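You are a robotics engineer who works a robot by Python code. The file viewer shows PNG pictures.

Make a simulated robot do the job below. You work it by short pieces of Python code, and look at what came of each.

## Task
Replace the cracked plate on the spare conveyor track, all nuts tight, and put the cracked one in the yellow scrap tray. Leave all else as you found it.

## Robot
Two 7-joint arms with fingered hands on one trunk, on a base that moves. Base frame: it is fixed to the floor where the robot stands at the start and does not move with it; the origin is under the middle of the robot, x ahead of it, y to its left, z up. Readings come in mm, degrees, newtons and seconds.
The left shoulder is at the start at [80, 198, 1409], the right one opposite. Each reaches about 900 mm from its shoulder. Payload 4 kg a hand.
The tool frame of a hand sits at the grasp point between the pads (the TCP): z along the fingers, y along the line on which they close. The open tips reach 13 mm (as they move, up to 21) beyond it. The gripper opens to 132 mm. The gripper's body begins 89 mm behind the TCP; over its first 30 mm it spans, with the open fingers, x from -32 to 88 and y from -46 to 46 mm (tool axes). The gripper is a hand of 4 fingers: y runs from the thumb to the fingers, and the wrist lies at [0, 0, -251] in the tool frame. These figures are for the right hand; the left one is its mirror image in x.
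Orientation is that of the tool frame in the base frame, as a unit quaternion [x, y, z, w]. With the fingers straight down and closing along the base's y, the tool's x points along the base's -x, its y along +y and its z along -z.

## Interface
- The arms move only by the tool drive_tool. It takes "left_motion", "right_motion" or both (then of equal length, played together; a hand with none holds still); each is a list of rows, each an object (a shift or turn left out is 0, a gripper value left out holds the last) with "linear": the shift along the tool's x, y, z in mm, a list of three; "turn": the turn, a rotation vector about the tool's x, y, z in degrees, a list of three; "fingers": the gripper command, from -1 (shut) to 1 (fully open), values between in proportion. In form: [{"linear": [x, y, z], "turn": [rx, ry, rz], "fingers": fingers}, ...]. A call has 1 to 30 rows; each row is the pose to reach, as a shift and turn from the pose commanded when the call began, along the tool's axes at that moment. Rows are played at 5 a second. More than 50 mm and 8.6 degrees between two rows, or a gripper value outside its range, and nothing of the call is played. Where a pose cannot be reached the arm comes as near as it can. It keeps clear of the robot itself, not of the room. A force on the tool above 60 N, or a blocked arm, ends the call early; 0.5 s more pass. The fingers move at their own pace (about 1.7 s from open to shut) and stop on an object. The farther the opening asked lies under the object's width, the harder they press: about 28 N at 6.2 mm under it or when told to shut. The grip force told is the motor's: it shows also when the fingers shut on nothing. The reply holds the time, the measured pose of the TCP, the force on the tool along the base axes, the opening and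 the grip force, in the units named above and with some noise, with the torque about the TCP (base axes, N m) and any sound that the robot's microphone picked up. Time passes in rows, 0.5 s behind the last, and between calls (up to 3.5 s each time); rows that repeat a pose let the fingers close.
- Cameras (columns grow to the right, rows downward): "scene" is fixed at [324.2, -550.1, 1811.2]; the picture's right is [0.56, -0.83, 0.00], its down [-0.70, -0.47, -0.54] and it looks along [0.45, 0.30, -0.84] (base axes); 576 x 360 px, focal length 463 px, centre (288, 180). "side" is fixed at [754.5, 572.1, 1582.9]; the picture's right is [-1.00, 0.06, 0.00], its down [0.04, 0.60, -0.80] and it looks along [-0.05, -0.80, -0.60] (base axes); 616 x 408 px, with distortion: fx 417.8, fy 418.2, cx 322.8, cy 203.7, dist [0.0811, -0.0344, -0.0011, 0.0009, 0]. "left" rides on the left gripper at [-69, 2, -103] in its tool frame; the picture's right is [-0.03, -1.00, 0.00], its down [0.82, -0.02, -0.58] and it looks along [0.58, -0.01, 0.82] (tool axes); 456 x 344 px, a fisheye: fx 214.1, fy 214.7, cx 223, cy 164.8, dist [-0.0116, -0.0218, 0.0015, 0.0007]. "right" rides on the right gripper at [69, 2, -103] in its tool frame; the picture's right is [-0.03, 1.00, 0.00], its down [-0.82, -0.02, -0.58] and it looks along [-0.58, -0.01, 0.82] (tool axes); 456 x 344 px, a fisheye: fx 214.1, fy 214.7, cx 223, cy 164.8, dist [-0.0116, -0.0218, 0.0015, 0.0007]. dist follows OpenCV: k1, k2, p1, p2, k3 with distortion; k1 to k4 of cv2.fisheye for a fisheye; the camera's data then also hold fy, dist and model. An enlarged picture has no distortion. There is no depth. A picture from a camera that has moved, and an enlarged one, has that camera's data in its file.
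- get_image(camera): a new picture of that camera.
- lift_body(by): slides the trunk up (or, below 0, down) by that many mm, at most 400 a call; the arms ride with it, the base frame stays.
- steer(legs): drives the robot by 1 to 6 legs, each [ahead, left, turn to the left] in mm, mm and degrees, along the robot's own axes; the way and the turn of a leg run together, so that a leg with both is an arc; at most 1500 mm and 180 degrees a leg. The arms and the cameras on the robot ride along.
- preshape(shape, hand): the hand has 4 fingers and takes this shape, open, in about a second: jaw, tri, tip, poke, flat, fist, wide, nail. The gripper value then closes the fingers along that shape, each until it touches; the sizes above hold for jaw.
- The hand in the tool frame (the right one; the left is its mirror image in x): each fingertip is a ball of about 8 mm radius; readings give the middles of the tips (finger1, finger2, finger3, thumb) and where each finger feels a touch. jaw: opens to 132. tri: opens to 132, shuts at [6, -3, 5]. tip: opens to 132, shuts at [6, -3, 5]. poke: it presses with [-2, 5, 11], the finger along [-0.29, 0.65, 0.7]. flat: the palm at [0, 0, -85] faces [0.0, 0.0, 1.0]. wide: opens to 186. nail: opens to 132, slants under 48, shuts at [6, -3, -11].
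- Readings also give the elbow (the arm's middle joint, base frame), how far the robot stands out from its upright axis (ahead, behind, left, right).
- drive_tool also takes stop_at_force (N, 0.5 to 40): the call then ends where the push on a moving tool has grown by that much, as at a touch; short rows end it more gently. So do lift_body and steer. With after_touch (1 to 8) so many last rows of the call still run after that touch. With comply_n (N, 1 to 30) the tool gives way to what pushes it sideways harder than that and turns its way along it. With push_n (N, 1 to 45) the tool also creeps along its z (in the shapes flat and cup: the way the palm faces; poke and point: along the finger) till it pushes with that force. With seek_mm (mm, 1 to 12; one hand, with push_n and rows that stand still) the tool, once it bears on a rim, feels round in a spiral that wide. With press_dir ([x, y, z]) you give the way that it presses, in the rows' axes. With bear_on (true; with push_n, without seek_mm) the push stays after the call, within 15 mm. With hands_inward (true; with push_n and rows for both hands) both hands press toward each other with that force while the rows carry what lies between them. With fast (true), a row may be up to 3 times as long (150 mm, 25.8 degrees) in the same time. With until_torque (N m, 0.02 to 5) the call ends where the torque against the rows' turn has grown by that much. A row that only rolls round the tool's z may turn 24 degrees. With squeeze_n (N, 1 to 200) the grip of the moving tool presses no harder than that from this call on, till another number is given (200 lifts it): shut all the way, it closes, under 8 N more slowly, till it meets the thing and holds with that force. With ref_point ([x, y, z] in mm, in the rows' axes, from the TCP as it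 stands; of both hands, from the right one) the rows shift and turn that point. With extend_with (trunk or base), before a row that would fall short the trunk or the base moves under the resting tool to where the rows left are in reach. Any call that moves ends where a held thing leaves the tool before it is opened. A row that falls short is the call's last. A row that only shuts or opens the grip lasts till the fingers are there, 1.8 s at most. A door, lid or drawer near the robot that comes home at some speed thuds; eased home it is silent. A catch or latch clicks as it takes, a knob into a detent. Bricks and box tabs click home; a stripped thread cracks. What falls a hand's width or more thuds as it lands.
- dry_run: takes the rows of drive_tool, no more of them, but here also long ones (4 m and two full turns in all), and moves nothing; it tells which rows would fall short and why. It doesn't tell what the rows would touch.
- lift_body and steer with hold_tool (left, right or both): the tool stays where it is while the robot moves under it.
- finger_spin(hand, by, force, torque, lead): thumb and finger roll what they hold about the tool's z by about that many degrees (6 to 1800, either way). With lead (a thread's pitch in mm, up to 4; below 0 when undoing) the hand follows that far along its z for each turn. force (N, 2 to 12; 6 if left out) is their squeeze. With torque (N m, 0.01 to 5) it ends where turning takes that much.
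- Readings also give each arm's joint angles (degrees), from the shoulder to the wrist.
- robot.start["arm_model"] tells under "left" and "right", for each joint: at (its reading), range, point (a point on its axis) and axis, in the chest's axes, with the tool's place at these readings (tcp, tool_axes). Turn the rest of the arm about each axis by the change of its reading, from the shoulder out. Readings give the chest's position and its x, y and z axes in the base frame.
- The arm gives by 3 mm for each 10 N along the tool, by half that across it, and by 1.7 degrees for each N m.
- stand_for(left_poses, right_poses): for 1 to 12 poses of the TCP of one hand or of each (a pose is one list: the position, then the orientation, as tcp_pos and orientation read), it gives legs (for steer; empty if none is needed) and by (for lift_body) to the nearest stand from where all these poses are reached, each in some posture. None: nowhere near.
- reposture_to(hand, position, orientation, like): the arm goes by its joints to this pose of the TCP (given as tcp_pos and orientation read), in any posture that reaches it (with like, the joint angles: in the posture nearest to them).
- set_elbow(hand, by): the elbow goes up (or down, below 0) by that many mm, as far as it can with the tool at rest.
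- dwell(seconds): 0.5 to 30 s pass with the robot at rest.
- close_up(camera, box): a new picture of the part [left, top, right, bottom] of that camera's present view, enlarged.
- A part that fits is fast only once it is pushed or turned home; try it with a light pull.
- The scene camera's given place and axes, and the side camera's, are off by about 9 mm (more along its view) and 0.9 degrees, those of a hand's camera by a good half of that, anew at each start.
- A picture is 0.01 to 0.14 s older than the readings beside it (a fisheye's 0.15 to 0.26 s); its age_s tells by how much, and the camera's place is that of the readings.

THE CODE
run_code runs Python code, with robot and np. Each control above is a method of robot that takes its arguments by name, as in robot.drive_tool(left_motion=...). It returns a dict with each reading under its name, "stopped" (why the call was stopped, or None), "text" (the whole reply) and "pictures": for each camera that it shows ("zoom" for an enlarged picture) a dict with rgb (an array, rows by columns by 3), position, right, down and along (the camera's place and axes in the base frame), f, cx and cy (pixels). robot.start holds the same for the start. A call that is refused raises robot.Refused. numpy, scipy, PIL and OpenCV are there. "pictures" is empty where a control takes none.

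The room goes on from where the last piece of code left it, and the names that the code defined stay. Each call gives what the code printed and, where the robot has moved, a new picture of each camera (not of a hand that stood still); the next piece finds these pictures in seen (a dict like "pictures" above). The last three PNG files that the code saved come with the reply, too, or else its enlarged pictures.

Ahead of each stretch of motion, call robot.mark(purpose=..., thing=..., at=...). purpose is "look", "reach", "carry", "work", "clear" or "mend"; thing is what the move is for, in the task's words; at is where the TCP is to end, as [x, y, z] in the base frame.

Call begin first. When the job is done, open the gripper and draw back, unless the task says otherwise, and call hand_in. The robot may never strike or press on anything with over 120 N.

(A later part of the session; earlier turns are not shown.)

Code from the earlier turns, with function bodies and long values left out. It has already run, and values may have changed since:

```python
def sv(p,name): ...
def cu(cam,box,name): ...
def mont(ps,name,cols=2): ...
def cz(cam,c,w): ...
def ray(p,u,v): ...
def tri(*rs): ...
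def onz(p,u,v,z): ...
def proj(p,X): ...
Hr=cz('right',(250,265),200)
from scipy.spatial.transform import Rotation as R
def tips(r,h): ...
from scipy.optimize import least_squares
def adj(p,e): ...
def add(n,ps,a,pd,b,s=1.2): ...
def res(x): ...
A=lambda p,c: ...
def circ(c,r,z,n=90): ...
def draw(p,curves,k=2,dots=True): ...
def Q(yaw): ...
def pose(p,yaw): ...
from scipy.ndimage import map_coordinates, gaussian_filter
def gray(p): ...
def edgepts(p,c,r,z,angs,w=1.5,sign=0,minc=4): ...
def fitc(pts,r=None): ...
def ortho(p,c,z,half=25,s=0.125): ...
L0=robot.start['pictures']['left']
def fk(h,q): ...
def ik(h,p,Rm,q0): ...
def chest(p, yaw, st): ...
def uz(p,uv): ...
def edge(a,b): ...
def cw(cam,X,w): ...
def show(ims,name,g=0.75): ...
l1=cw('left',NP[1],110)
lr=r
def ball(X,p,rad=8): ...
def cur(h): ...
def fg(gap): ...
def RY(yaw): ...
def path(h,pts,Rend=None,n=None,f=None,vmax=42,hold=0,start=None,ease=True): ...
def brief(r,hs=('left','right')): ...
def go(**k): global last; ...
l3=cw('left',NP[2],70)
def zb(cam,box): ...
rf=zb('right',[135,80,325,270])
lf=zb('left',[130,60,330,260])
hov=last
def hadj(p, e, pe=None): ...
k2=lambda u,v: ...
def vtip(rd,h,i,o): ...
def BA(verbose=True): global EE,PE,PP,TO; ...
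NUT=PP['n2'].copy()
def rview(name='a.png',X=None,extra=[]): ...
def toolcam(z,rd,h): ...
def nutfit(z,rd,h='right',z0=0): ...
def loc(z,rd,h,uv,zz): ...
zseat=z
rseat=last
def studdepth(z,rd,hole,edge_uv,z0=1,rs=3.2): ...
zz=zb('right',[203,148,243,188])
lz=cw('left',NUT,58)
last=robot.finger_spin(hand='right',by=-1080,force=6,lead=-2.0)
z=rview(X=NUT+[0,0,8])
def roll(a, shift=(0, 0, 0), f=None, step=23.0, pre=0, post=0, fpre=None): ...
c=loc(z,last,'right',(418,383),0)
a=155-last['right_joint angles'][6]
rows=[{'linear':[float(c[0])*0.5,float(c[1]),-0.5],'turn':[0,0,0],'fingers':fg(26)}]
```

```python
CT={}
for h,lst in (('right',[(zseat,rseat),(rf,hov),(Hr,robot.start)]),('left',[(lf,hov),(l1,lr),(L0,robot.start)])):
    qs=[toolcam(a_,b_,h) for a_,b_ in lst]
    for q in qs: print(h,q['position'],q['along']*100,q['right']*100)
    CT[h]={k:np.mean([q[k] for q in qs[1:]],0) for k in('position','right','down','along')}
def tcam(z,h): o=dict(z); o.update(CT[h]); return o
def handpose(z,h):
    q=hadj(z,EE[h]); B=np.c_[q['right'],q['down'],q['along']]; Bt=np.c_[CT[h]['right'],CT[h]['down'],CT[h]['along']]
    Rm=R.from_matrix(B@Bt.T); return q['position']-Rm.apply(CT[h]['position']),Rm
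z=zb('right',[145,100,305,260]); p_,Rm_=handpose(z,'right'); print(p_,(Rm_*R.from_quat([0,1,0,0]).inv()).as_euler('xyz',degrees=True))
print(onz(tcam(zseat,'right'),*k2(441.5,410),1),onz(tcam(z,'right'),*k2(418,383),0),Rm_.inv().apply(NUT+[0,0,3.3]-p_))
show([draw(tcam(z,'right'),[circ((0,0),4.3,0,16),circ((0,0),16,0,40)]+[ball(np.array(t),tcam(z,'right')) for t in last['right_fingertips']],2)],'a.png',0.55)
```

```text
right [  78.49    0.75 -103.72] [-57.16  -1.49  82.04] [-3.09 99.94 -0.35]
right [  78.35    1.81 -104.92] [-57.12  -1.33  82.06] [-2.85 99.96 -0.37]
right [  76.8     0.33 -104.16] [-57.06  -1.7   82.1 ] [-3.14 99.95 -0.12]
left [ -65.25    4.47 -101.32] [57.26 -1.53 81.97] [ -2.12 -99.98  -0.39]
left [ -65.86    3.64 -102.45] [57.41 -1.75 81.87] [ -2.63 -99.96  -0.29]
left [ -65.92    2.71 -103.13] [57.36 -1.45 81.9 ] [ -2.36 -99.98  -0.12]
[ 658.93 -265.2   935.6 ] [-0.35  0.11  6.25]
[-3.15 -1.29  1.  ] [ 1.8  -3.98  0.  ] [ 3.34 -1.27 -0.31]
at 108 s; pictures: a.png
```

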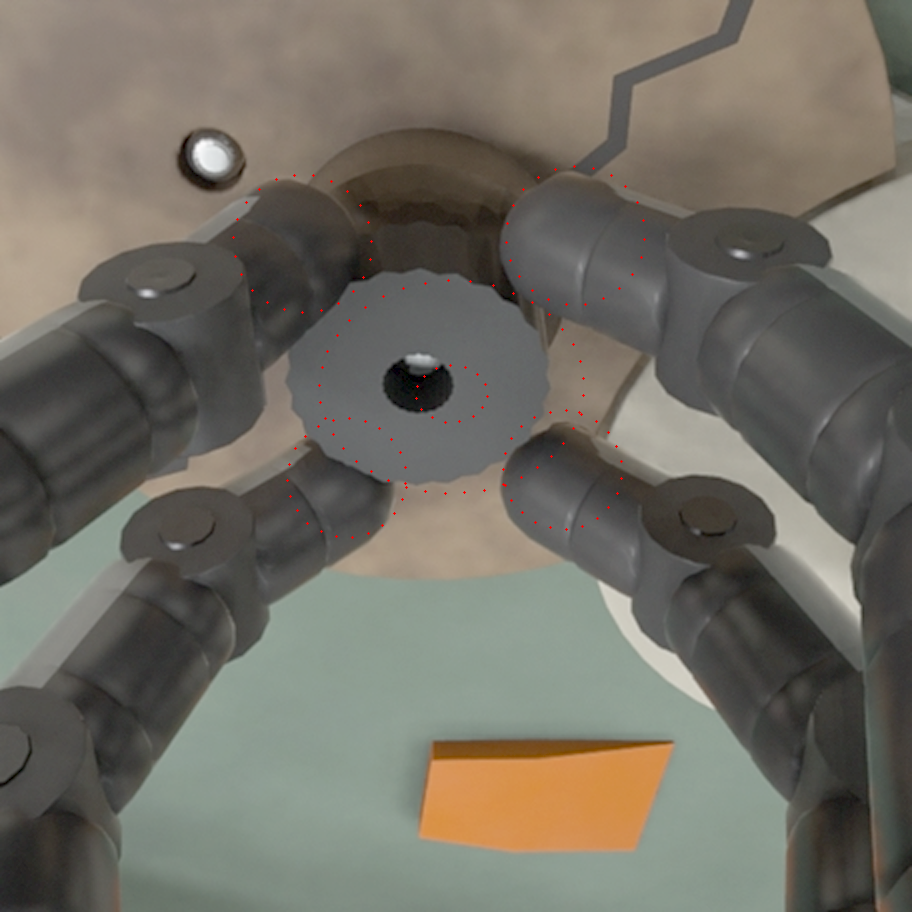

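```python
TT={'right':[(rf,hov['right_fingertips'][i],k2(*uv)) for i,uv in [(3,(167,312)),(0,(660,299)),(2,(213,505)),(1,(631,493))]]
 +[(zseat,rseat['right_fingertips'][i],k2(*uv)) for i,uv in [(3,(231,254)),(0,(650,241)),(2,(270,491)),(1,(629,482))]]
 +[(zseat,t,k2(*uv)) for t,uv in [([17.1,-14.3,5.0],(316,252)),([18.1,14.8,5.1],(571,244)),([-18.2,-14.4,4.6],(337,486)),([-18.7,13.7,4.5],(558,484))]],
 'left':[(lf,hov['left_fingertips'][i],k2(*uv)) for i,uv in [(0,(165,315)),(3,(714,327)),(1,(198,524)),(2,(661,530))]]}
def calib(h):
    base=dict(CT[h])
    def f(e):
        c=adj(base,e); r_=[]
        for p,t,uv in TT[h]:
            q=dict(p);q.update(c); r_+=list((proj(q,np.array(t,float))[0]-uv)/2)
        return np.r_[r_,e[:3]/1.5,e[3:]/0.2]
    s=least_squares(f,np.zeros(6)); CT[h]=adj(base,s.x); print(h,s.x,CT[h]['position'],np.round(s.fun,1))
calib('right');calib('left')
def topfit(z,h='right',c=(0,0),z0=0,rad=16,angs=np.arange(0,360,2)):
    q=tcam(z,h); c=np.array(c,float)
    for it in range(3):
        pts=edgepts(q,c,rad,z0,angs,2.5 if it==0 else 1.0,0,2); x,e,n=fitc(pts); c=x[:2]
    return x,e,n
print(onz(tcam(zseat,'right'),*k2(441.5,410),0),topfit(zseat,c=(-2,0)))
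c=onz(tcam(z,'right'),*k2(418,383),0); print(c,topfit(z,c=c[:2]))
```

```text
right [ 0.05  0.62  0.54 -0.06  0.06 -0.03] [  77.62    1.69 -104.  ] [-0.6 -0.4  1.6  0.8 -0.5 -0.6  0.6 -0.2 -1.  -0.5 -0.6 -0.1  2.1 -1.2
 -0.4 -0.9  0.4  1.4 -0.5 -0.3  1.2  0.8 -1.8  0.8  0.   0.4  0.4 -0.3
  0.3 -0.2]
left [ 0.49  1.01  1.29  0.01 -0.04  0.11] [ -65.4     4.19 -101.5 ] [-0.2 -0.1 -0.1  1.2  0.2 -1.2 -0.2 -0.2  0.3  0.7  0.9  0.1 -0.2  0.5]
[-1.74 -0.49  0.  ] (array([-2.09, -0.49, 15.67]), np.float64(0.16559235926696037), 174)
[ 2.41 -3.18  0.  ] (array([ 2.17, -3.11, 15.7 ]), np.float64(0.19306366551570875), 164)
at 108 s; pictures: none, as the robot has not moved
```

```python
a=155-last['right_joint angles'][6]
lin=[2.0,-3.0,0.0]
rows=[{'linear':lin,'turn':[0,0,0],'fingers':fg(25)}]
for q in roll(a,f=fg(25)):
    q['linear']=list(lin); rows.append(q)
robot.mark(purpose='work',thing='nut on the cracked plate',at=[float(NUT[0]),float(NUT[1]),936.0])
go(right_motion=rows); brief(last,['right'])
def rv2(name='a.png',c=(0,0)):
    z=zb('right',[145,100,305,260]); q=tcam(z,'right'); x,e,n=topfit(z,c=c); print('nut in tool',x,round(e,2),n)
    show([draw(q,[circ(x,4.3,0,16),circ(x,x[2],0,40),circ((0,0),0.1,0,3)]+[ball(np.array(t),q) for t in last['right_fingertips']],2)],name,0.55); return z,x
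z,x=rv2()
```

```text
t 112.1 stopped None
right [655.7, -266.8, 935.3] rpy [  0.46  -0.16 127.69] F [0.5, 0.2, 0.3] T [0.01, 0.0, 0.0] gap 25.3 grip 0.0 
   tips [[17.6, 21.7, 5.8], [-17.8, 21.1, 5.8], [-17.2, -21.4, 4.9], [18.2, -20.6, 4.8]] q [-20.1, -8.7, 85.1, 11.1, 33.4, -106.2, 147.9]
["right joints allow a turn about the tool's z of: [20.0, -340.0]"]
nut in tool [ 2.35 -0.01 16.08] 0.4 105
at 112 s; pictures: scene, right, side, a.png
```

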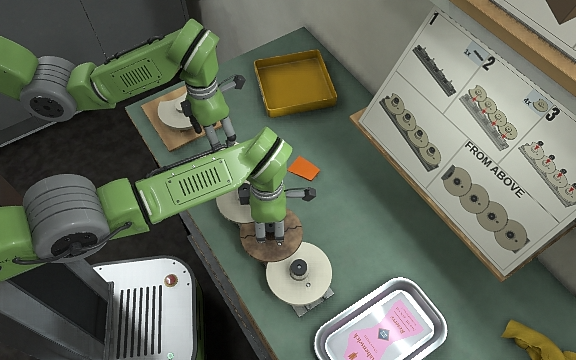

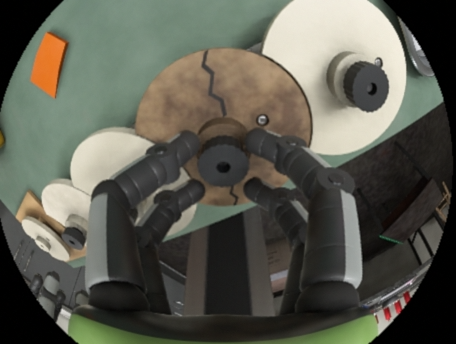

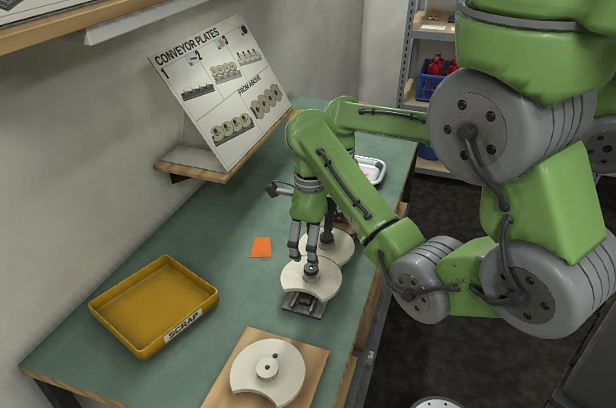

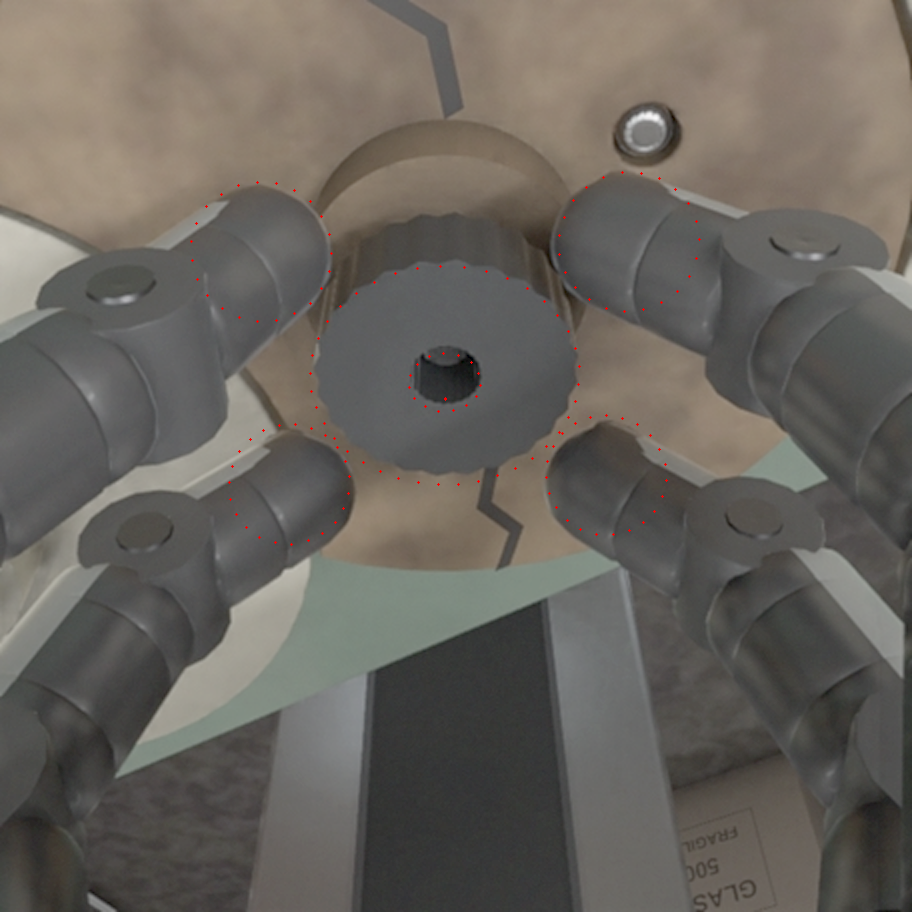

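```python
lin=[2.0,0.0,0.0]
rows=[{'linear':lin,'turn':[0,0,0],'fingers':fg(25)},{'linear':lin,'turn':[0,0,0],'fingers':-1},{'linear':lin,'turn':[0,0,0],'fingers':-1}]
for q in roll(-300,f=-1,post=1):
    q['linear']=list(lin); rows.append(q)
go(right_motion=rows,squeeze_n=12,comply_n=2); brief(last,['right'])
z,x=rv2()
```

```text
t 117.2 stopped None
right [655.7, -267.7, 936.5] rpy [ 0.38  0.16 68.24] F [-1.2, -4.7, 0.4] T [-0.02, -0.05, -0.06] gap 4.7 grip 12.4 
   tips [[17.7, 5.9, 3.8], [-17.7, 9.6, 3.6], [-18.4, -12.1, 5.5], [19.5, -6.0, 3.8]] q [-20.1, -4.2, 56.4, 48.6, 44.3, -126.2, -141.8]
['right_touch: [[15.2, 2.2, 4.2], [-14.0, 5.9, 3.9], [-13.7, -9.4, 4.8], [15.1, -4.1, 2.6]]', "right joints allow a turn about the tool's z of: [320.0, -30.0]"]
nut in tool [-0.34  0.04 15.84] 0.45 122
at 117 s; pictures: scene, right, side, a.png
```

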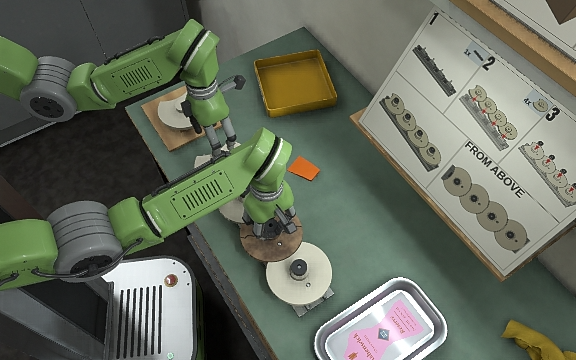

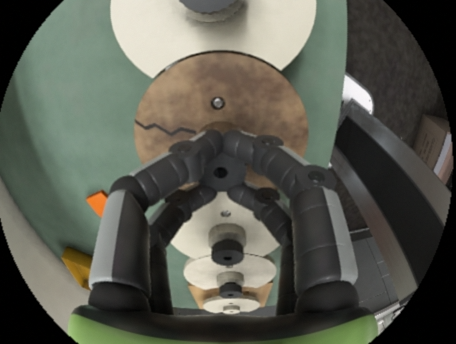

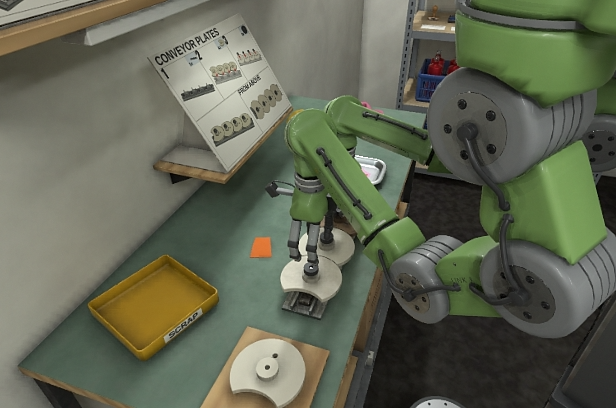

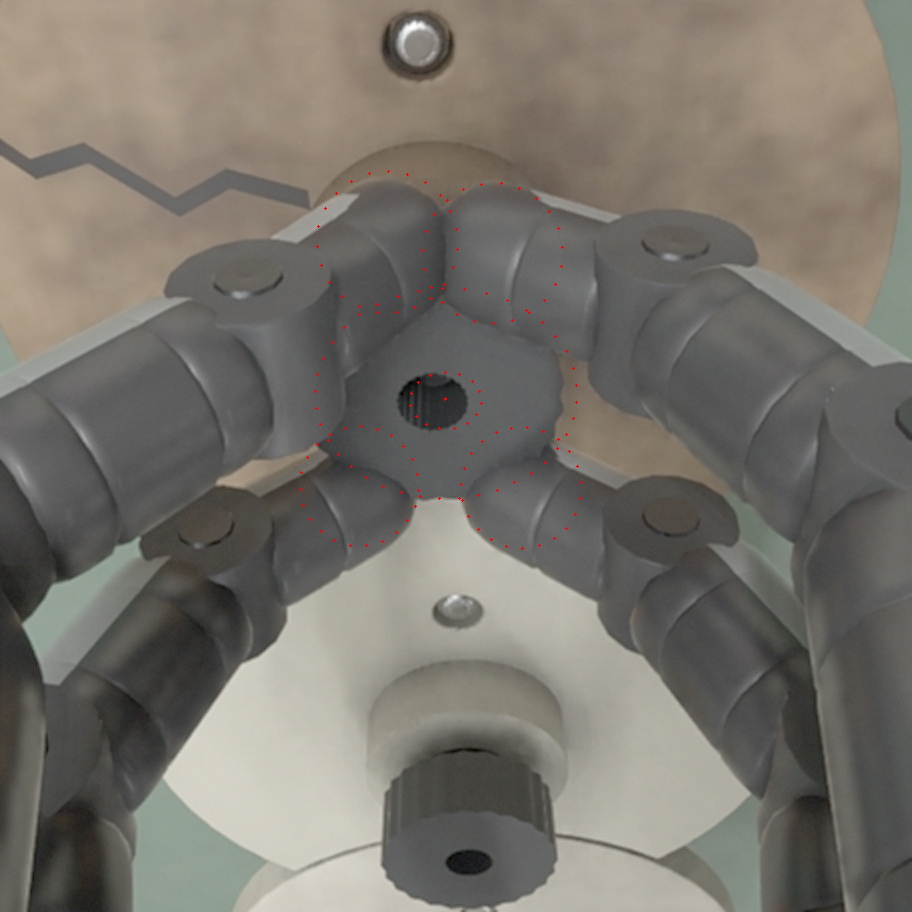

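```python
def back(a,lin=(0,0,0),gap=25):
    lin=[float(v) for v in lin]
    rows=[{'linear':[0,0,0],'turn':[0,0,0],'fingers':fg(gap)}]
    rows+=roll(a,shift=lin,f=fg(gap))
    return go(right_motion=rows)
def stroke(a,lin=(0,0,0),sq=7,dz=0,**k):
    lin=[float(v) for v in lin]
    rows=[{'linear':lin,'turn':[0,0,0],'fingers':-1}]
    for q in roll(a,f=-1,post=1,shift=(0,0,dz)):
        q['linear']=[lin[i]+q['linear'][i] for i in range(3)]; rows.append(q)
    return go(right_motion=rows,squeeze_n=sq,comply_n=2,**k)
back(290); brief(last,['right'])
z,x=rv2()
```

```text
t 122.2 stopped None
right [656.4, -266.0, 934.8] rpy [  0.32   0.12 137.8 ] F [-0.3, 0.2, 0.0] T [-0.01, -0.03, 0.0] gap 26.0 grip 0.0 
   tips [[18.3, 20.9, 4.7], [-18.5, 21.0, 4.9], [-18.0, -21.2, 5.3], [17.7, -21.2, 4.9]] q [-20.2, -9.4, 85.5, 12.1, 33.7, -106.8, 138.3]
["right joints allow a turn about the tool's z of: [30.0, -330.0]"]
nut in tool [ 2.45 -0.09 15.83] 0.15 178
at 122 s; pictures: scene, right, side, a.png
```

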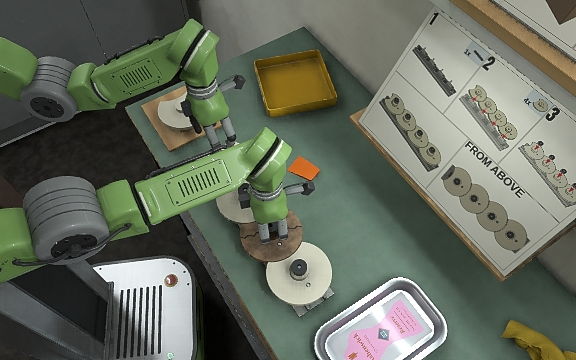

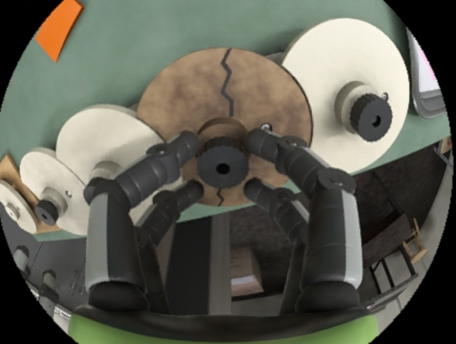

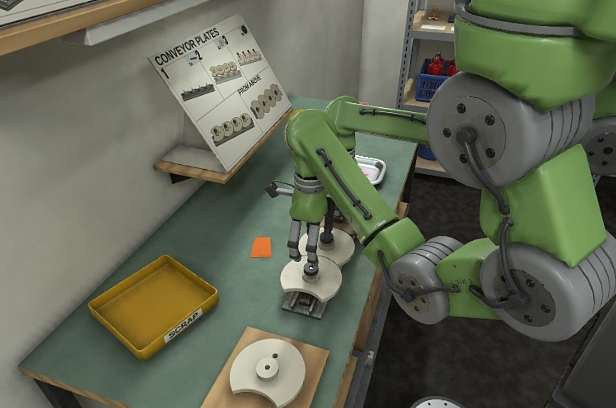

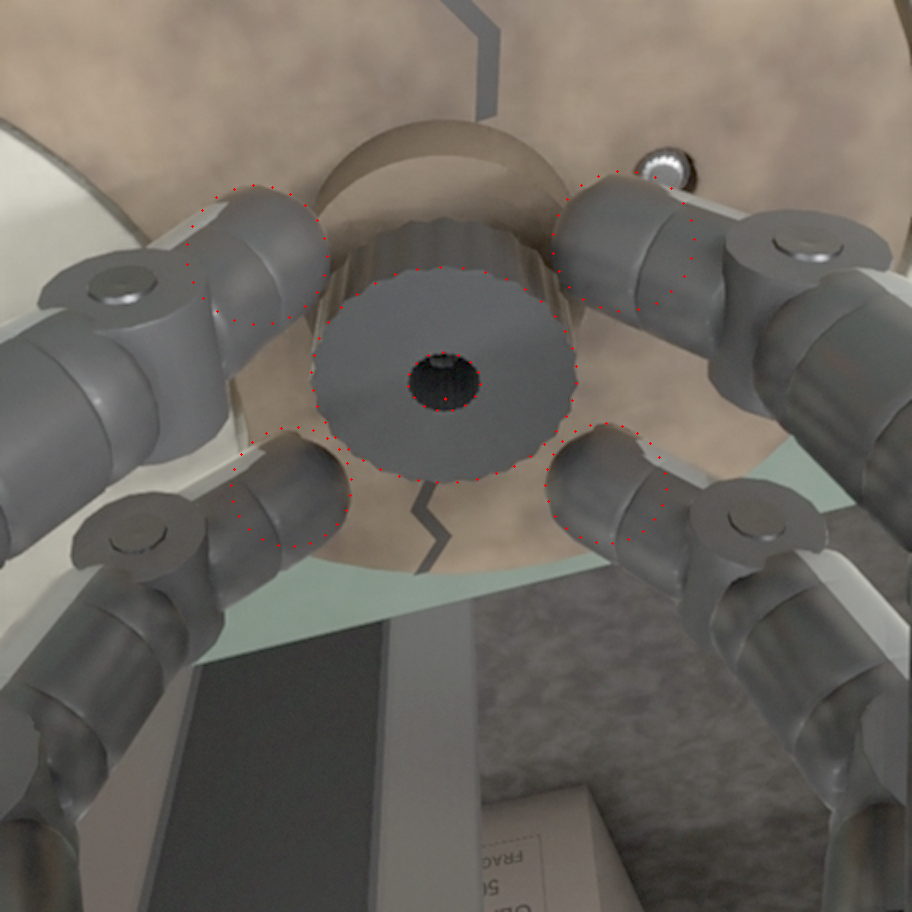

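```python
lin=[2.8,0.0,-1.4]
go(right_motion=[{'linear':lin,'turn':[0,0,0],'fingers':fg(22)},{'linear':lin,'turn':[0,0,0],'fingers':-1}],squeeze_n=7); brief(last,['right'])
def undo(a=-290):
    return go(right_motion=roll(a,f=-1),squeeze_n=7,comply_n=2,push_n=1.5,press_dir=[0,0,-1])
undo(); brief(last,['right'])
z,x=rv2()
```

```text
t 123.9 stopped None
right [657.3, -267.3, 936.3] rpy [  0.32   0.12 137.8 ] F [-1.3, 0.7, 1.1] T [-0.01, 0.01, 0.03] gap 4.4 grip 6.8 
   tips [[18.0, 8.6, 6.2], [-18.0, 11.4, 6.2], [-17.9, -11.2, 5.5], [19.4, -10.8, 5.0]] q [-20.2, -8.7, 85.2, 11.9, 33.8, -107.1, 138.2]
['right_touch: [[13.2, 7.1, 6.5], [-13.9, 8.6, 5.7], [-14.0, -7.6, 6.1], [14.9, -7.7, 5.7]]', "right joints allow a turn about the tool's z of: [30.0, -330.0]"]
t 127.3 stopped None
right [655.5, -267.3, 938.9] rpy [ 0.26  0.38 67.98] F [-1.7, -0.9, -1.4] T [0.02, -0.01, -0.02] gap 3.5 grip 6.6 
   tips [[18.0, 8.6, 6.2], [-17.9, 9.7, 5.9], [-17.9, -11.2, 5.5], [19.5, -10.4, 4.2]] q [-20.2, -4.1, 57.2, 48.5, 44.9, -127.3, -140.9]
['right_touch: [[14.0, 5.4, 6.3], [-14.2, 6.8, 6.0], [-13.7, -8.1, 5.8], [13.7, -5.1, 5.3]]', "right joints allow a turn about the tool's z of: [320.0, -40.0]"]
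nut in tool [ 1.19 -0.3  15.56] 0.22 141
at 127 s; pictures: scene, right, side, a.png
```

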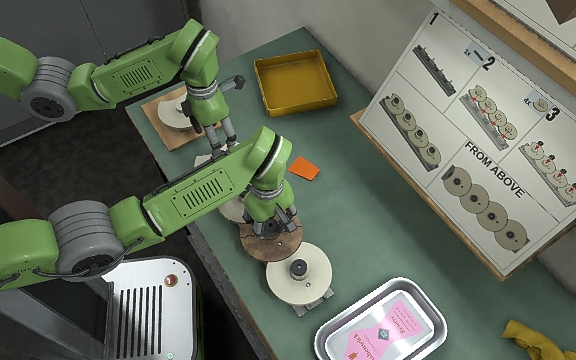

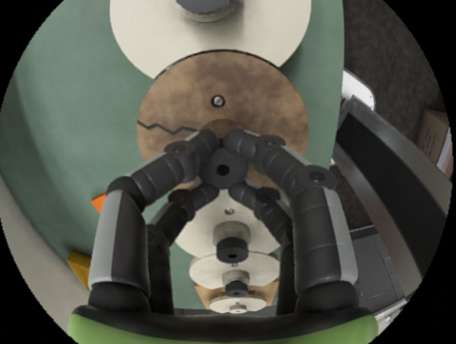

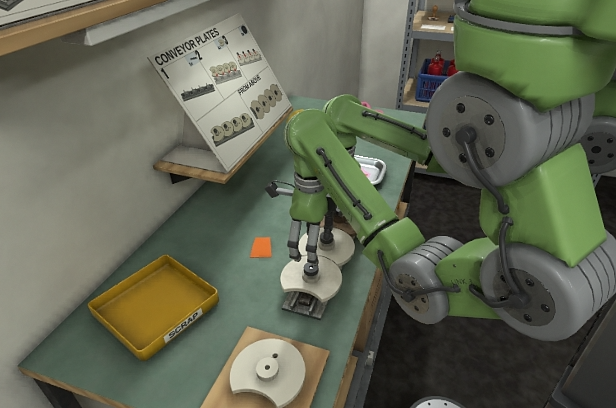

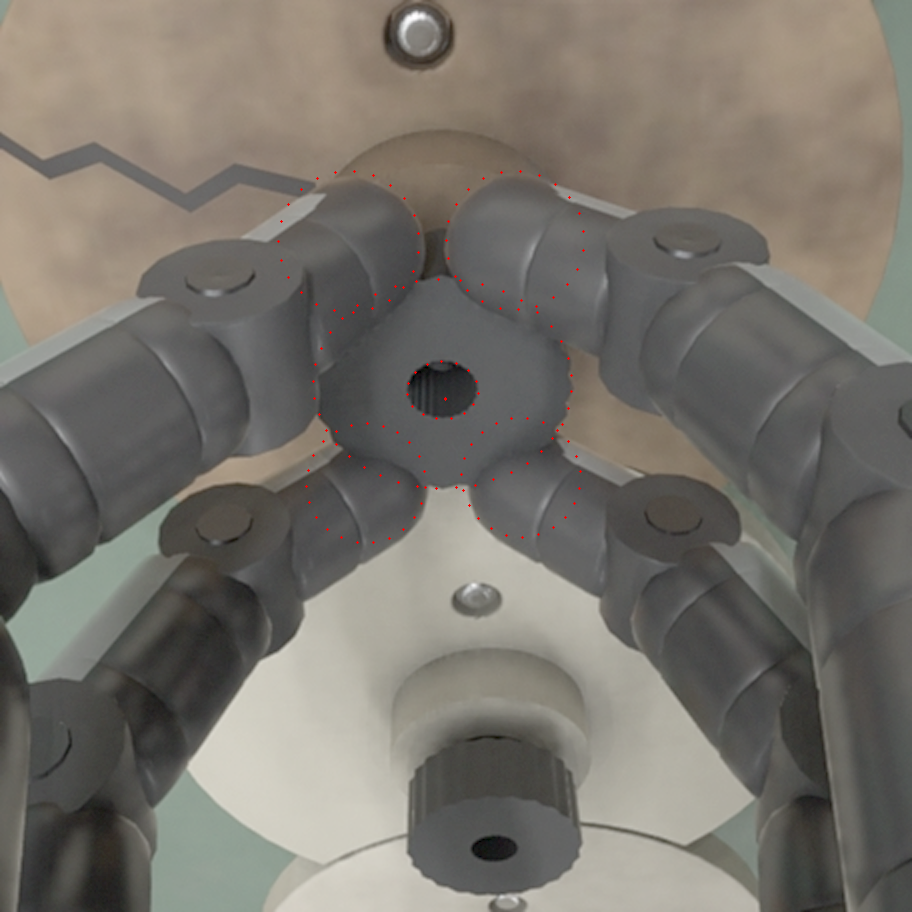

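```python
def rewind(a=290,off=(2.0,0),dz=0.6,gap=25,close=True,sq=7):
    sh=R.from_euler('z',a,degrees=True).apply([off[0],off[1],dz])
    rows=[{'linear':[0,0,0],'turn':[0,0,0],'fingers':fg(gap)}]+roll(a,shift=sh,f=fg(gap))
    if close: rows.append(dict(rows[-1],fingers=-1))
    return go(right_motion=rows,squeeze_n=sq)
def rise(z):
    q=tcam(z,'right'); g=gaussian_filter(gray(z),0.7)
    pts=edgepts(q,(0,0),4.3,0,np.arange(0,360,6),2.5,+1,2); x,e,n=fitc(pts); pts=edgepts(q,x[:2],4.3,0,np.arange(0,360,6),0.8,+1,2); x,e,n=fitc(pts)
    return x
rewind(); brief(last,['right'])
z,x=rv2()
```

```text
t 133.0 stopped None
right [659.3, -268.2, 938.9] rpy [  0.04  -0.11 138.16] F [0.5, -0.8, 0.1] T [0.01, -0.02, 0.04] gap 8.8 grip 1.7 
   tips [[18.0, 8.6, 6.2], [-17.5, 17.2, 5.4], [-17.5, -15.5, 4.8], [18.2, -11.9, 5.4]] q [-20.0, -7.4, 87.9, 6.0, 32.9, -104.7, 136.7]
['right_touch: [[11.4, 5.4, 6.0], -, [-12.9, -12.4, 5.9], [12.0, -6.6, 5.5]]', "right joints allow a turn about the tool's z of: [30.0, -330.0]"]
nut in tool [ 0.27  0.43 15.55] 0.25 164
at 133 s; pictures: scene, right, side, a.png
```

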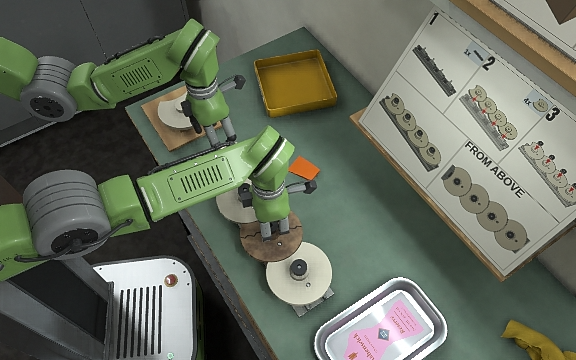

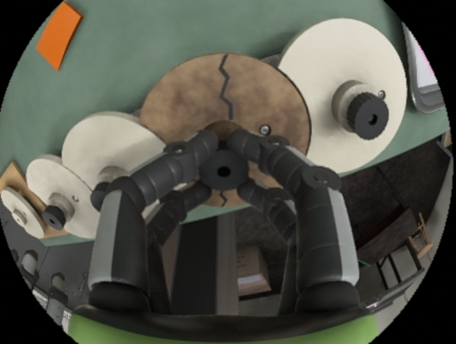

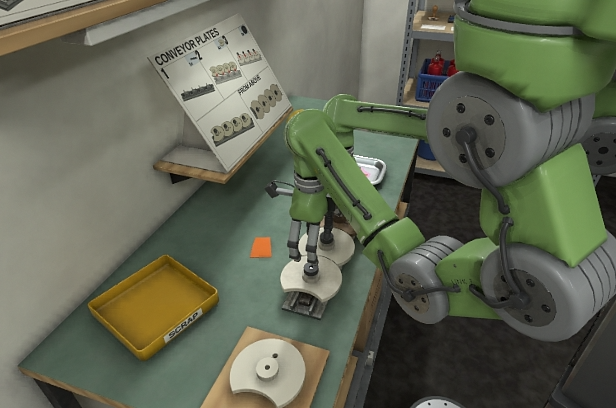

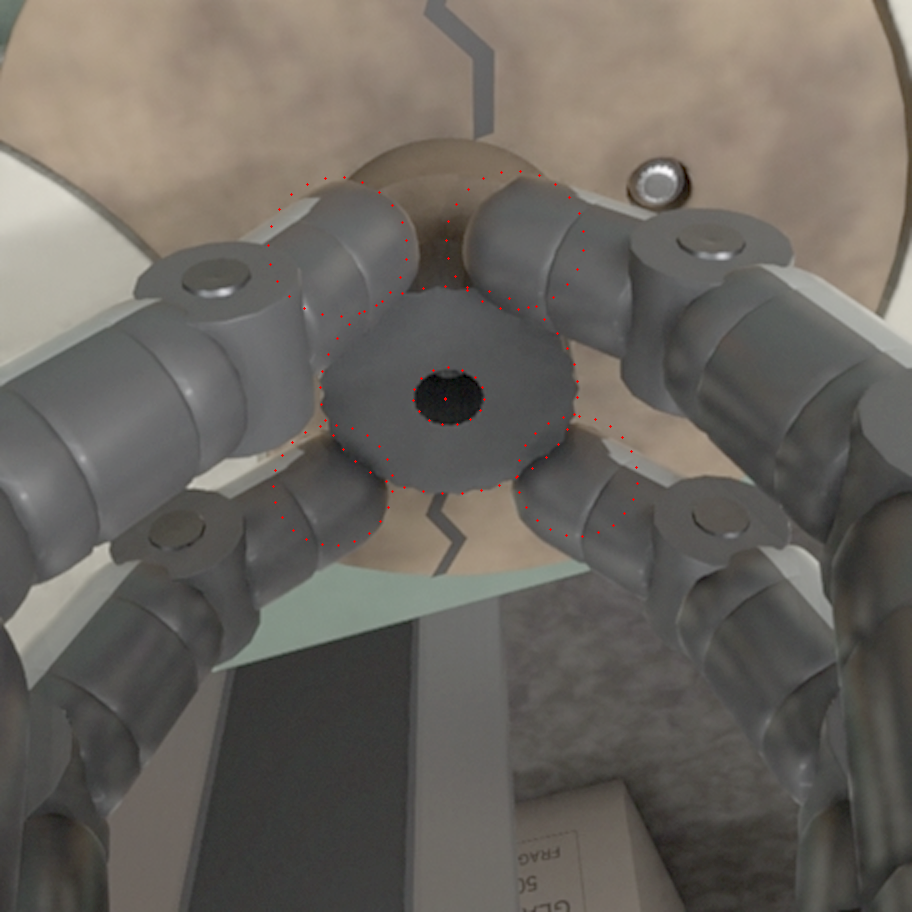

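```python
def undo(a=-280):
    rows=[{'linear':[0,0,0],'turn':[0,0,0],'fingers':-1}]+roll(a,f=-1,post=1)
    return go(right_motion=rows,squeeze_n=8,comply_n=2,push_n=1.5,press_dir=[0,0,-1])
z0_=last['right_tcp_pos'][2]; undo(-295); brief(last,['right']); up=last['right_tcp_pos'][2]-z0_
z,x=rv2('a.png')
if up<4.5:
    rewind(280,(0.8,0),1.2,sq=8); brief(last,['right']); z,x=rv2('b.png')
```

```text
t 136.6 stopped None
right [656.4, -267.3, 944.2] rpy [ 0.43  0.39 73.01] F [-2.3, -1.4, -1.7] T [-0.05, 0.03, -0.02] gap 6.7 grip 7.9 
   tips [[18.4, 5.2, 4.0], [-17.6, 10.7, 4.4], [-17.6, -14.5, 4.3], [19.1, -7.3, 3.7]] q [-20.3, -5.6, 61.7, 44.8, 44.2, -126.3, -146.5]
['right_touch: [[14.3, 2.1, 4.0], [-13.8, 8.1, 4.0], [-13.8, -10.3, 5.2], [15.2, -3.7, 3.7]]', "right joints allow a turn about the tool's z of: [330.0, -30.0]"]
nut in tool [ 0.87 -0.88 15.49] 0.23 111
at 137 s; pictures: scene, right, side, a.png
```

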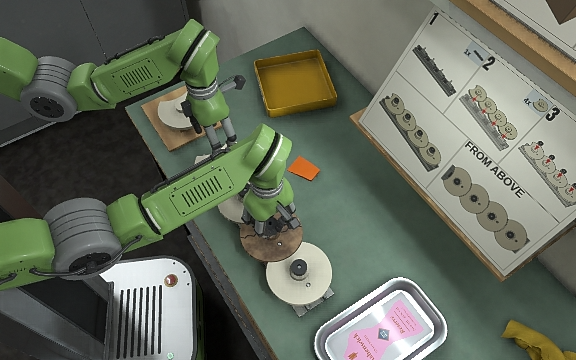

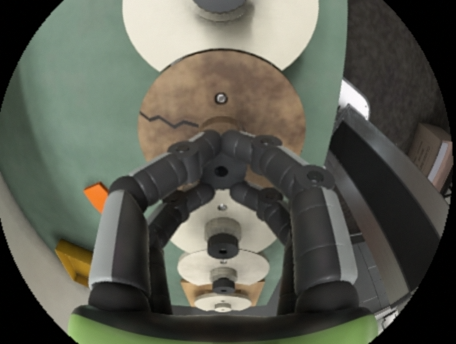

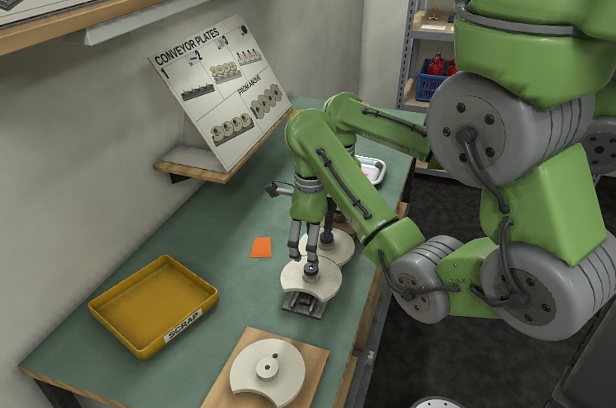

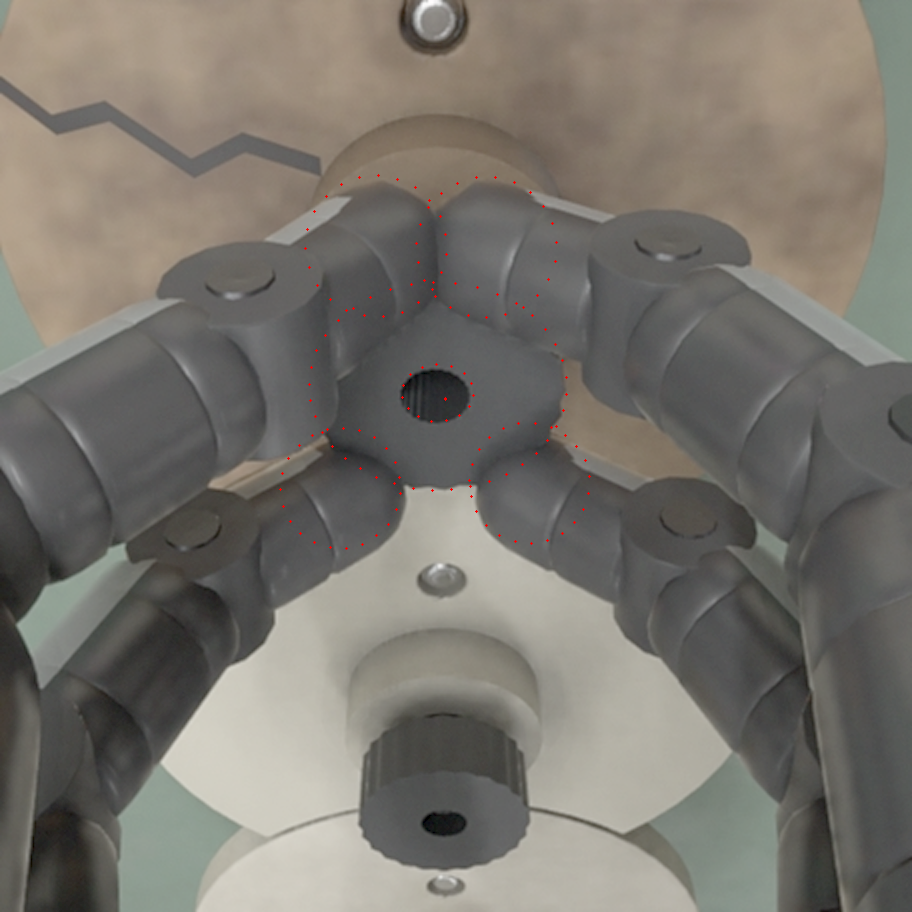

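```python
rewind(280,(0.5,0),4.0,sq=8,close=False); brief(last,['right']); z,x=rv2('a.png')
def fullfit(z,zn0=0,zh0=25):
    q=tcam(z,'right')
    x,e,n=topfit(z); 
    nut=edgepts(q,x[:2],x[2],0,np.arange(0,360,2),0.9,0,2); un=proj(q,nut)
    c=x[:2]
    # plate's far and near rim
    return un
def rimfit(z,c,zp,angs,rad=67.2,w=4):
    q=tcam(z,'right')
    for ww in (w,1.5):
        pts=edgepts(q,c,rad,zp,angs,ww,0,3); uv=proj(q,pts)
        def f(v):
            X=np.array([onz(q,a,b,v[2]) for a,b in uv]); return np.hypot(X[:,0]-v[0],X[:,1]-v[1])-rad
        s=least_squares(f,[c[0],c[1],zp],loss='soft_l1',f_scale=0.2); c=s.x[:2]; zp=s.x[2]
    return s.x,np.median(np.abs(s.fun)),len(uv)
zw=zb('right',[115,35,335,255]); 
angs=np.r_[np.arange(-60,60,2),np.arange(165,195,1.5)]
v,e,n=rimfit(zw,(0,0),37,angs); print(v,e,n)
q=tcam(zw,'right'); show([draw(q,[circ(v,67.2,v[2]),circ(v,19.6,v[2]-12,40)],2)],'b.png',0.6)
def nutz(z,x,cx):
    q=tcam(z,'right'); o=q['position']; d=np.array([x[0],x[1],0])-o; return (o+d*(cx-o[0])/d[0])[2]
print('nut top tool z',nutz(z,x,v[0]),'rise',v[2]-nutz(z,x,v[0])-30.1)
```

```text
t 140.8 stopped None
right [656.6, -266.0, 939.9] rpy [  0.28  -0.17 152.71] F [0.9, -0.9, 0.5] T [0.01, -0.03, -0.01] gap 25.3 grip 0.2 
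   tips [[17.8, 21.3, 5.2], [-17.5, 21.4, 5.5], [-17.8, -21.0, 4.8], [19.5, -19.9, 5.3]] q [-20.3, -8.9, 87.4, 9.8, 33.8, -107.1, 123.4]
["right joints allow a turn about the tool's z of: [50.0, -310.0]"]
nut in tool [ 2.24  1.47 15.53] 0.15 128
[ 0.06  1.63 34.35] 0.20430610667533955 74
nut top tool z 3.0067253830879537 rise 1.2425067226732551
at 141 s; pictures: scene, right, side, a.png, b.png
```

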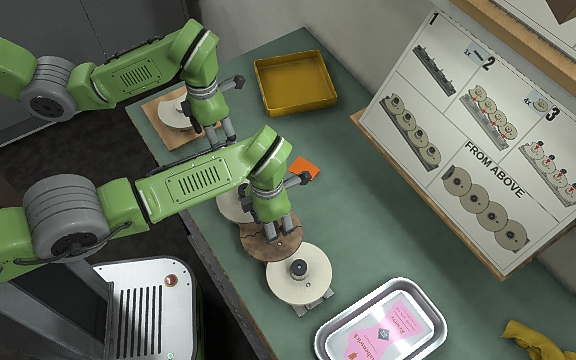

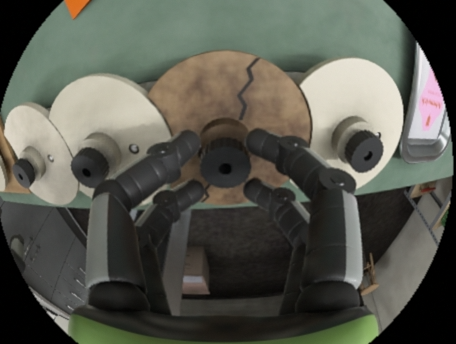

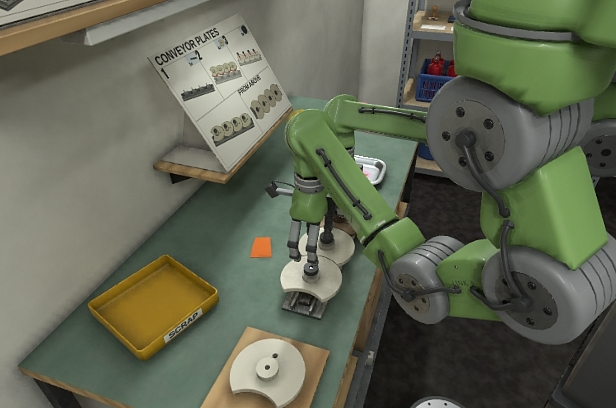

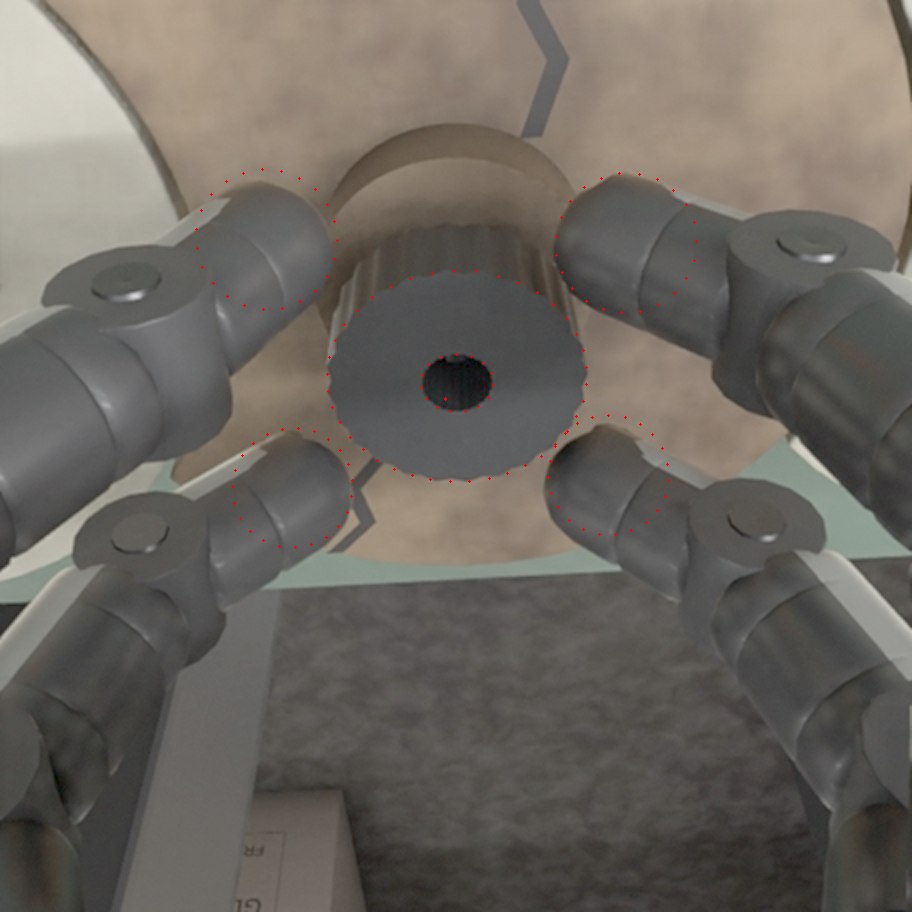

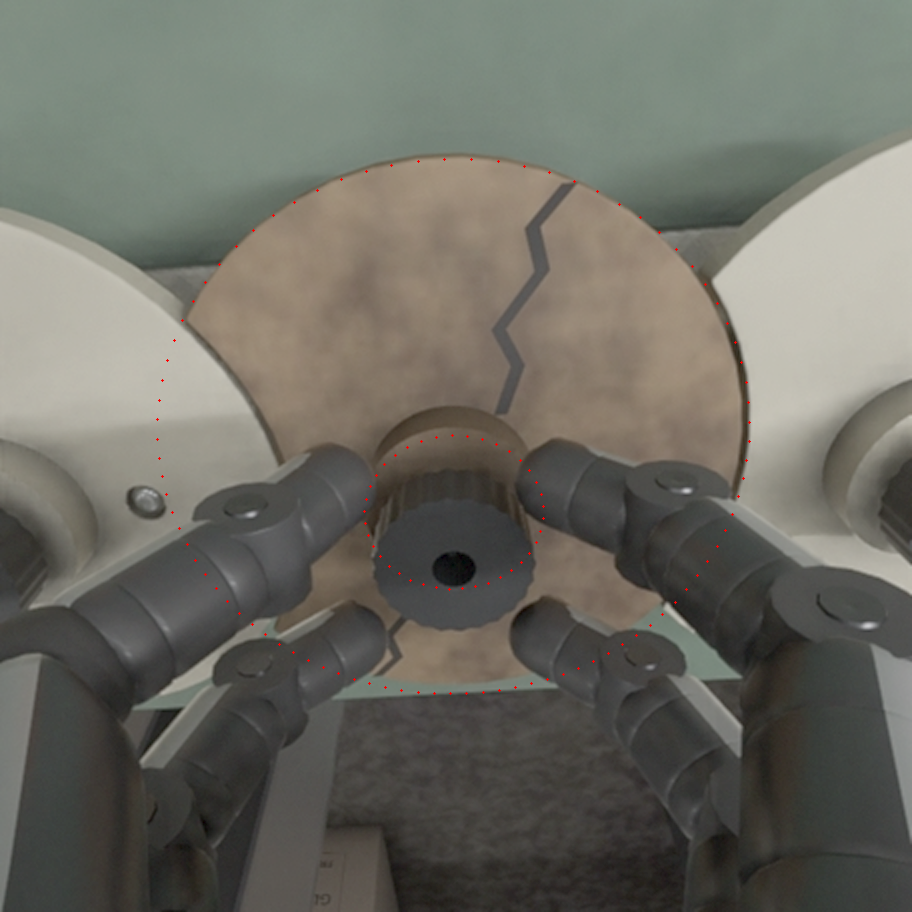

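```python
def rise2(vb,vf,vh,u=445):
    q=tcam(z,'right')
    def sl(v):
        o,d=ray(q,*k2(u,v)); return o,d[0]/d[2]
    o,sb=sl(vb); _,sf=sl(vf); _,sh=sl(vh)
    dz=(19.6+67.1)/(sb-sf); cx=o[0]+sb*dz-19.6; zp=o[2]+dz; zn=o[2]+(cx-o[0])/sh
    return np.round([cx,zp,zn,zp-zn-30.1],2)
for a in [(166,606,410),(139,587,389),(128,578,383),(120,571,374),(120,573,381.5),(139,575,397),(124,566,382)]: print(rise2(*a))
```

```text
[-3.32 31.11  2.05 -1.05]
[-0.1  32.73  2.07  0.56]
[ 0.99 33.9   1.82  1.99]
[ 1.72 34.95  2.69  2.15]
[ 2.05 34.12  0.67  3.36]
[-2.24 37.77  3.31  4.36]
[-0.1  37.99  3.54  4.34]
at 141 s; pictures: none, as the robot has not moved
```

```python
def rise3(pa,pb,h):
    q=tcam(z,'right')
    def f(v):
        a=onz(q,*k2(*pa),v[0]); b=onz(q,*k2(*pb),v[0]); return [np.linalg.norm(a-b)-107.3]
    zp=least_squares(f,[35.]).x[0]; a=onz(q,*k2(*pa),zp); b=onz(q,*k2(*pb),zp); c=a+(b-a)*33/107.3
    o,d=ray(q,*k2(*h)); zn=o[2]+(c[0]-o[0])*d[2]/d[0]
    return np.round([c[0],c[1],zp,zn,zp-zn-30.1],2)
print(rise3((417,45),(458,610),(432.5,401)),rise3((418,34),(477,598),(442,389)),rise3((433,19),(441,579),(435,395)))
zz=zb('right',[205,148,245,188]); lz=cw('left',NUT,58); sz=cw('scene',NUT,96)
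show([draw(zz,[],1),draw(lz,[],1)],'a.png',0.5); show([draw(sz,[],2)],'b.png')
```

```text
[-1.08 -1.66 34.54  1.    3.44] [-0.24 -0.45 36.55  2.28  4.17] [ 0.13 -1.17 41.39  0.58 10.71]
at 141 s; pictures: a.png, b.png
```

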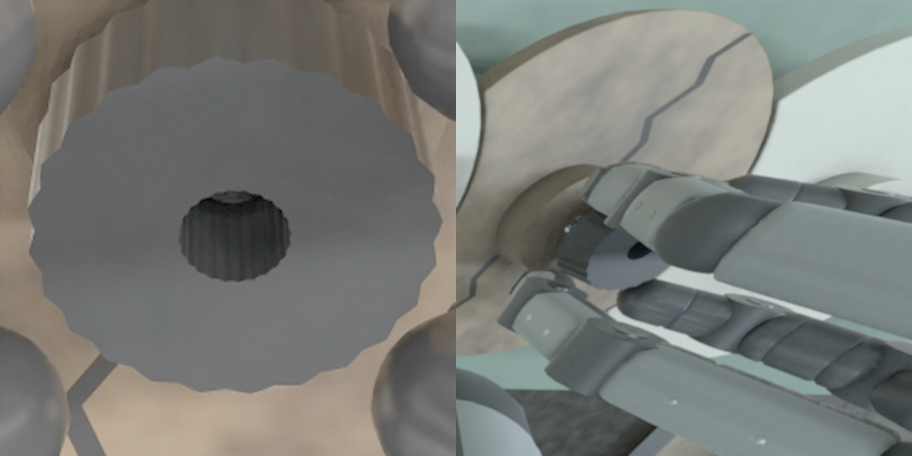

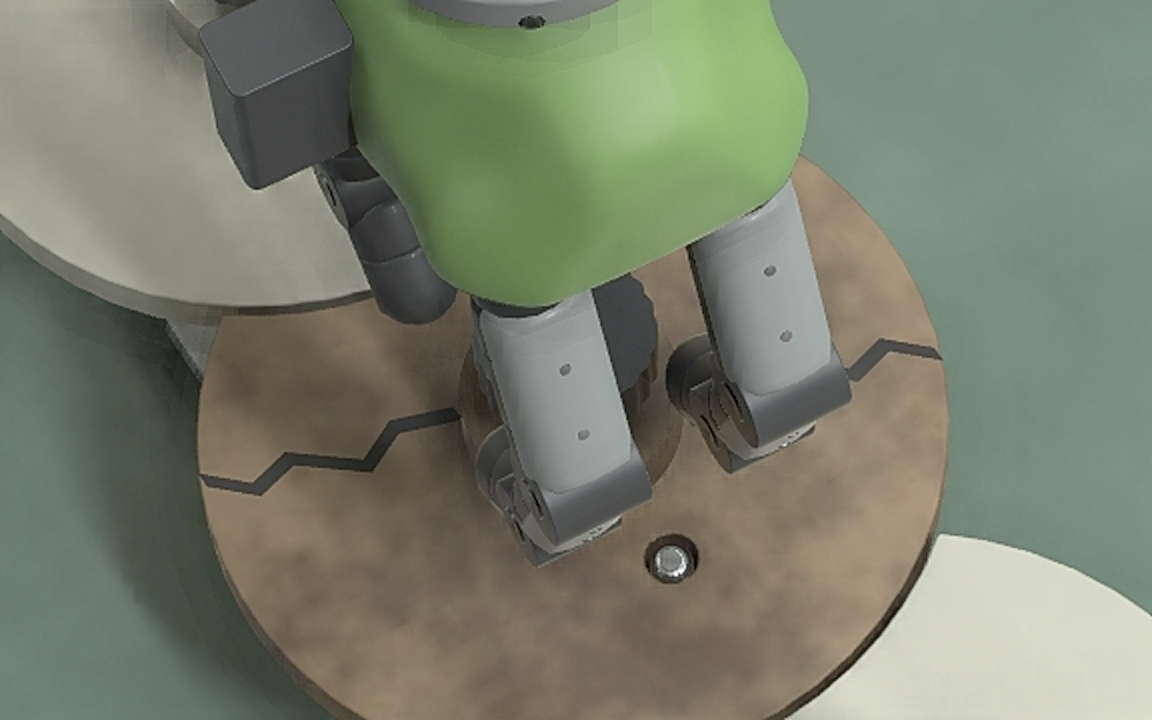

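```python
robot.mark(purpose='carry',thing='nut of the cracked plate',at=[float(NUT[0]),float(NUT[1]),970.0])
lin=[0.3,1.4,3.0]
go(right_motion=[{'linear':lin,'turn':[0,0,0],'fingers':fg(22)},{'linear':lin,'turn':[0,0,0],'fingers':-1},{'linear':lin,'turn':[0,0,0],'fingers':-1}],squeeze_n=8); brief(last,['right'])
rows=roll(-265,f=-1); n=len(rows)
for i,q in enumerate(rows):
    t=max(0,(i-1)/(n-2)); q['linear']=[0,0,float(-32*t*t*(3-2*t))]
go(right_motion=rows,comply_n=2); brief(last,['right'])
z,x=rv2()
```

```text
t 142.3 stopped None
right [658.6, -267.2, 936.2] rpy [  0.28  -0.17 152.82] F [1.4, 0.2, -1.0] T [-0.02, 0.02, 0.01] gap 6.2 grip 7.9 
   tips [[17.9, 12.5, 4.4], [-17.7, 12.0, 5.0], [-17.5, -13.2, 4.7], [18.8, -8.0, 4.8]] q [-20.2, -8.8, 86.4, 11.2, 34.1, -107.7, 123.4]
['left_mean force: [0.11, -0.05, -0.24]', 'right_mean force: [1.02, 0.47, 0.78]', 'right_touch: [[12.9, 8.7, 3.7], [-13.5, 10.3, 5.0], [-14.2, -9.1, 5.0], [14.5, -5.4, 4.7]]', "right joints allow a turn about the tool's z of: [50.0, -310.0]"]
Traceback (most recent call last):
  File "code42", line 8, in <module>
    go(right_motion=rows,comply_n=2); brief(last,['right'])
    ~~^^^^^^^^^^^^^^^^^^^^^^^^^^^^^^
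  File "code21", line 31, in go
    last=robot.drive_tool(**k); return last
Refused: row 5 steps farther than a row can; nothing moved
at 142 s; pictures: scene, right, side
```

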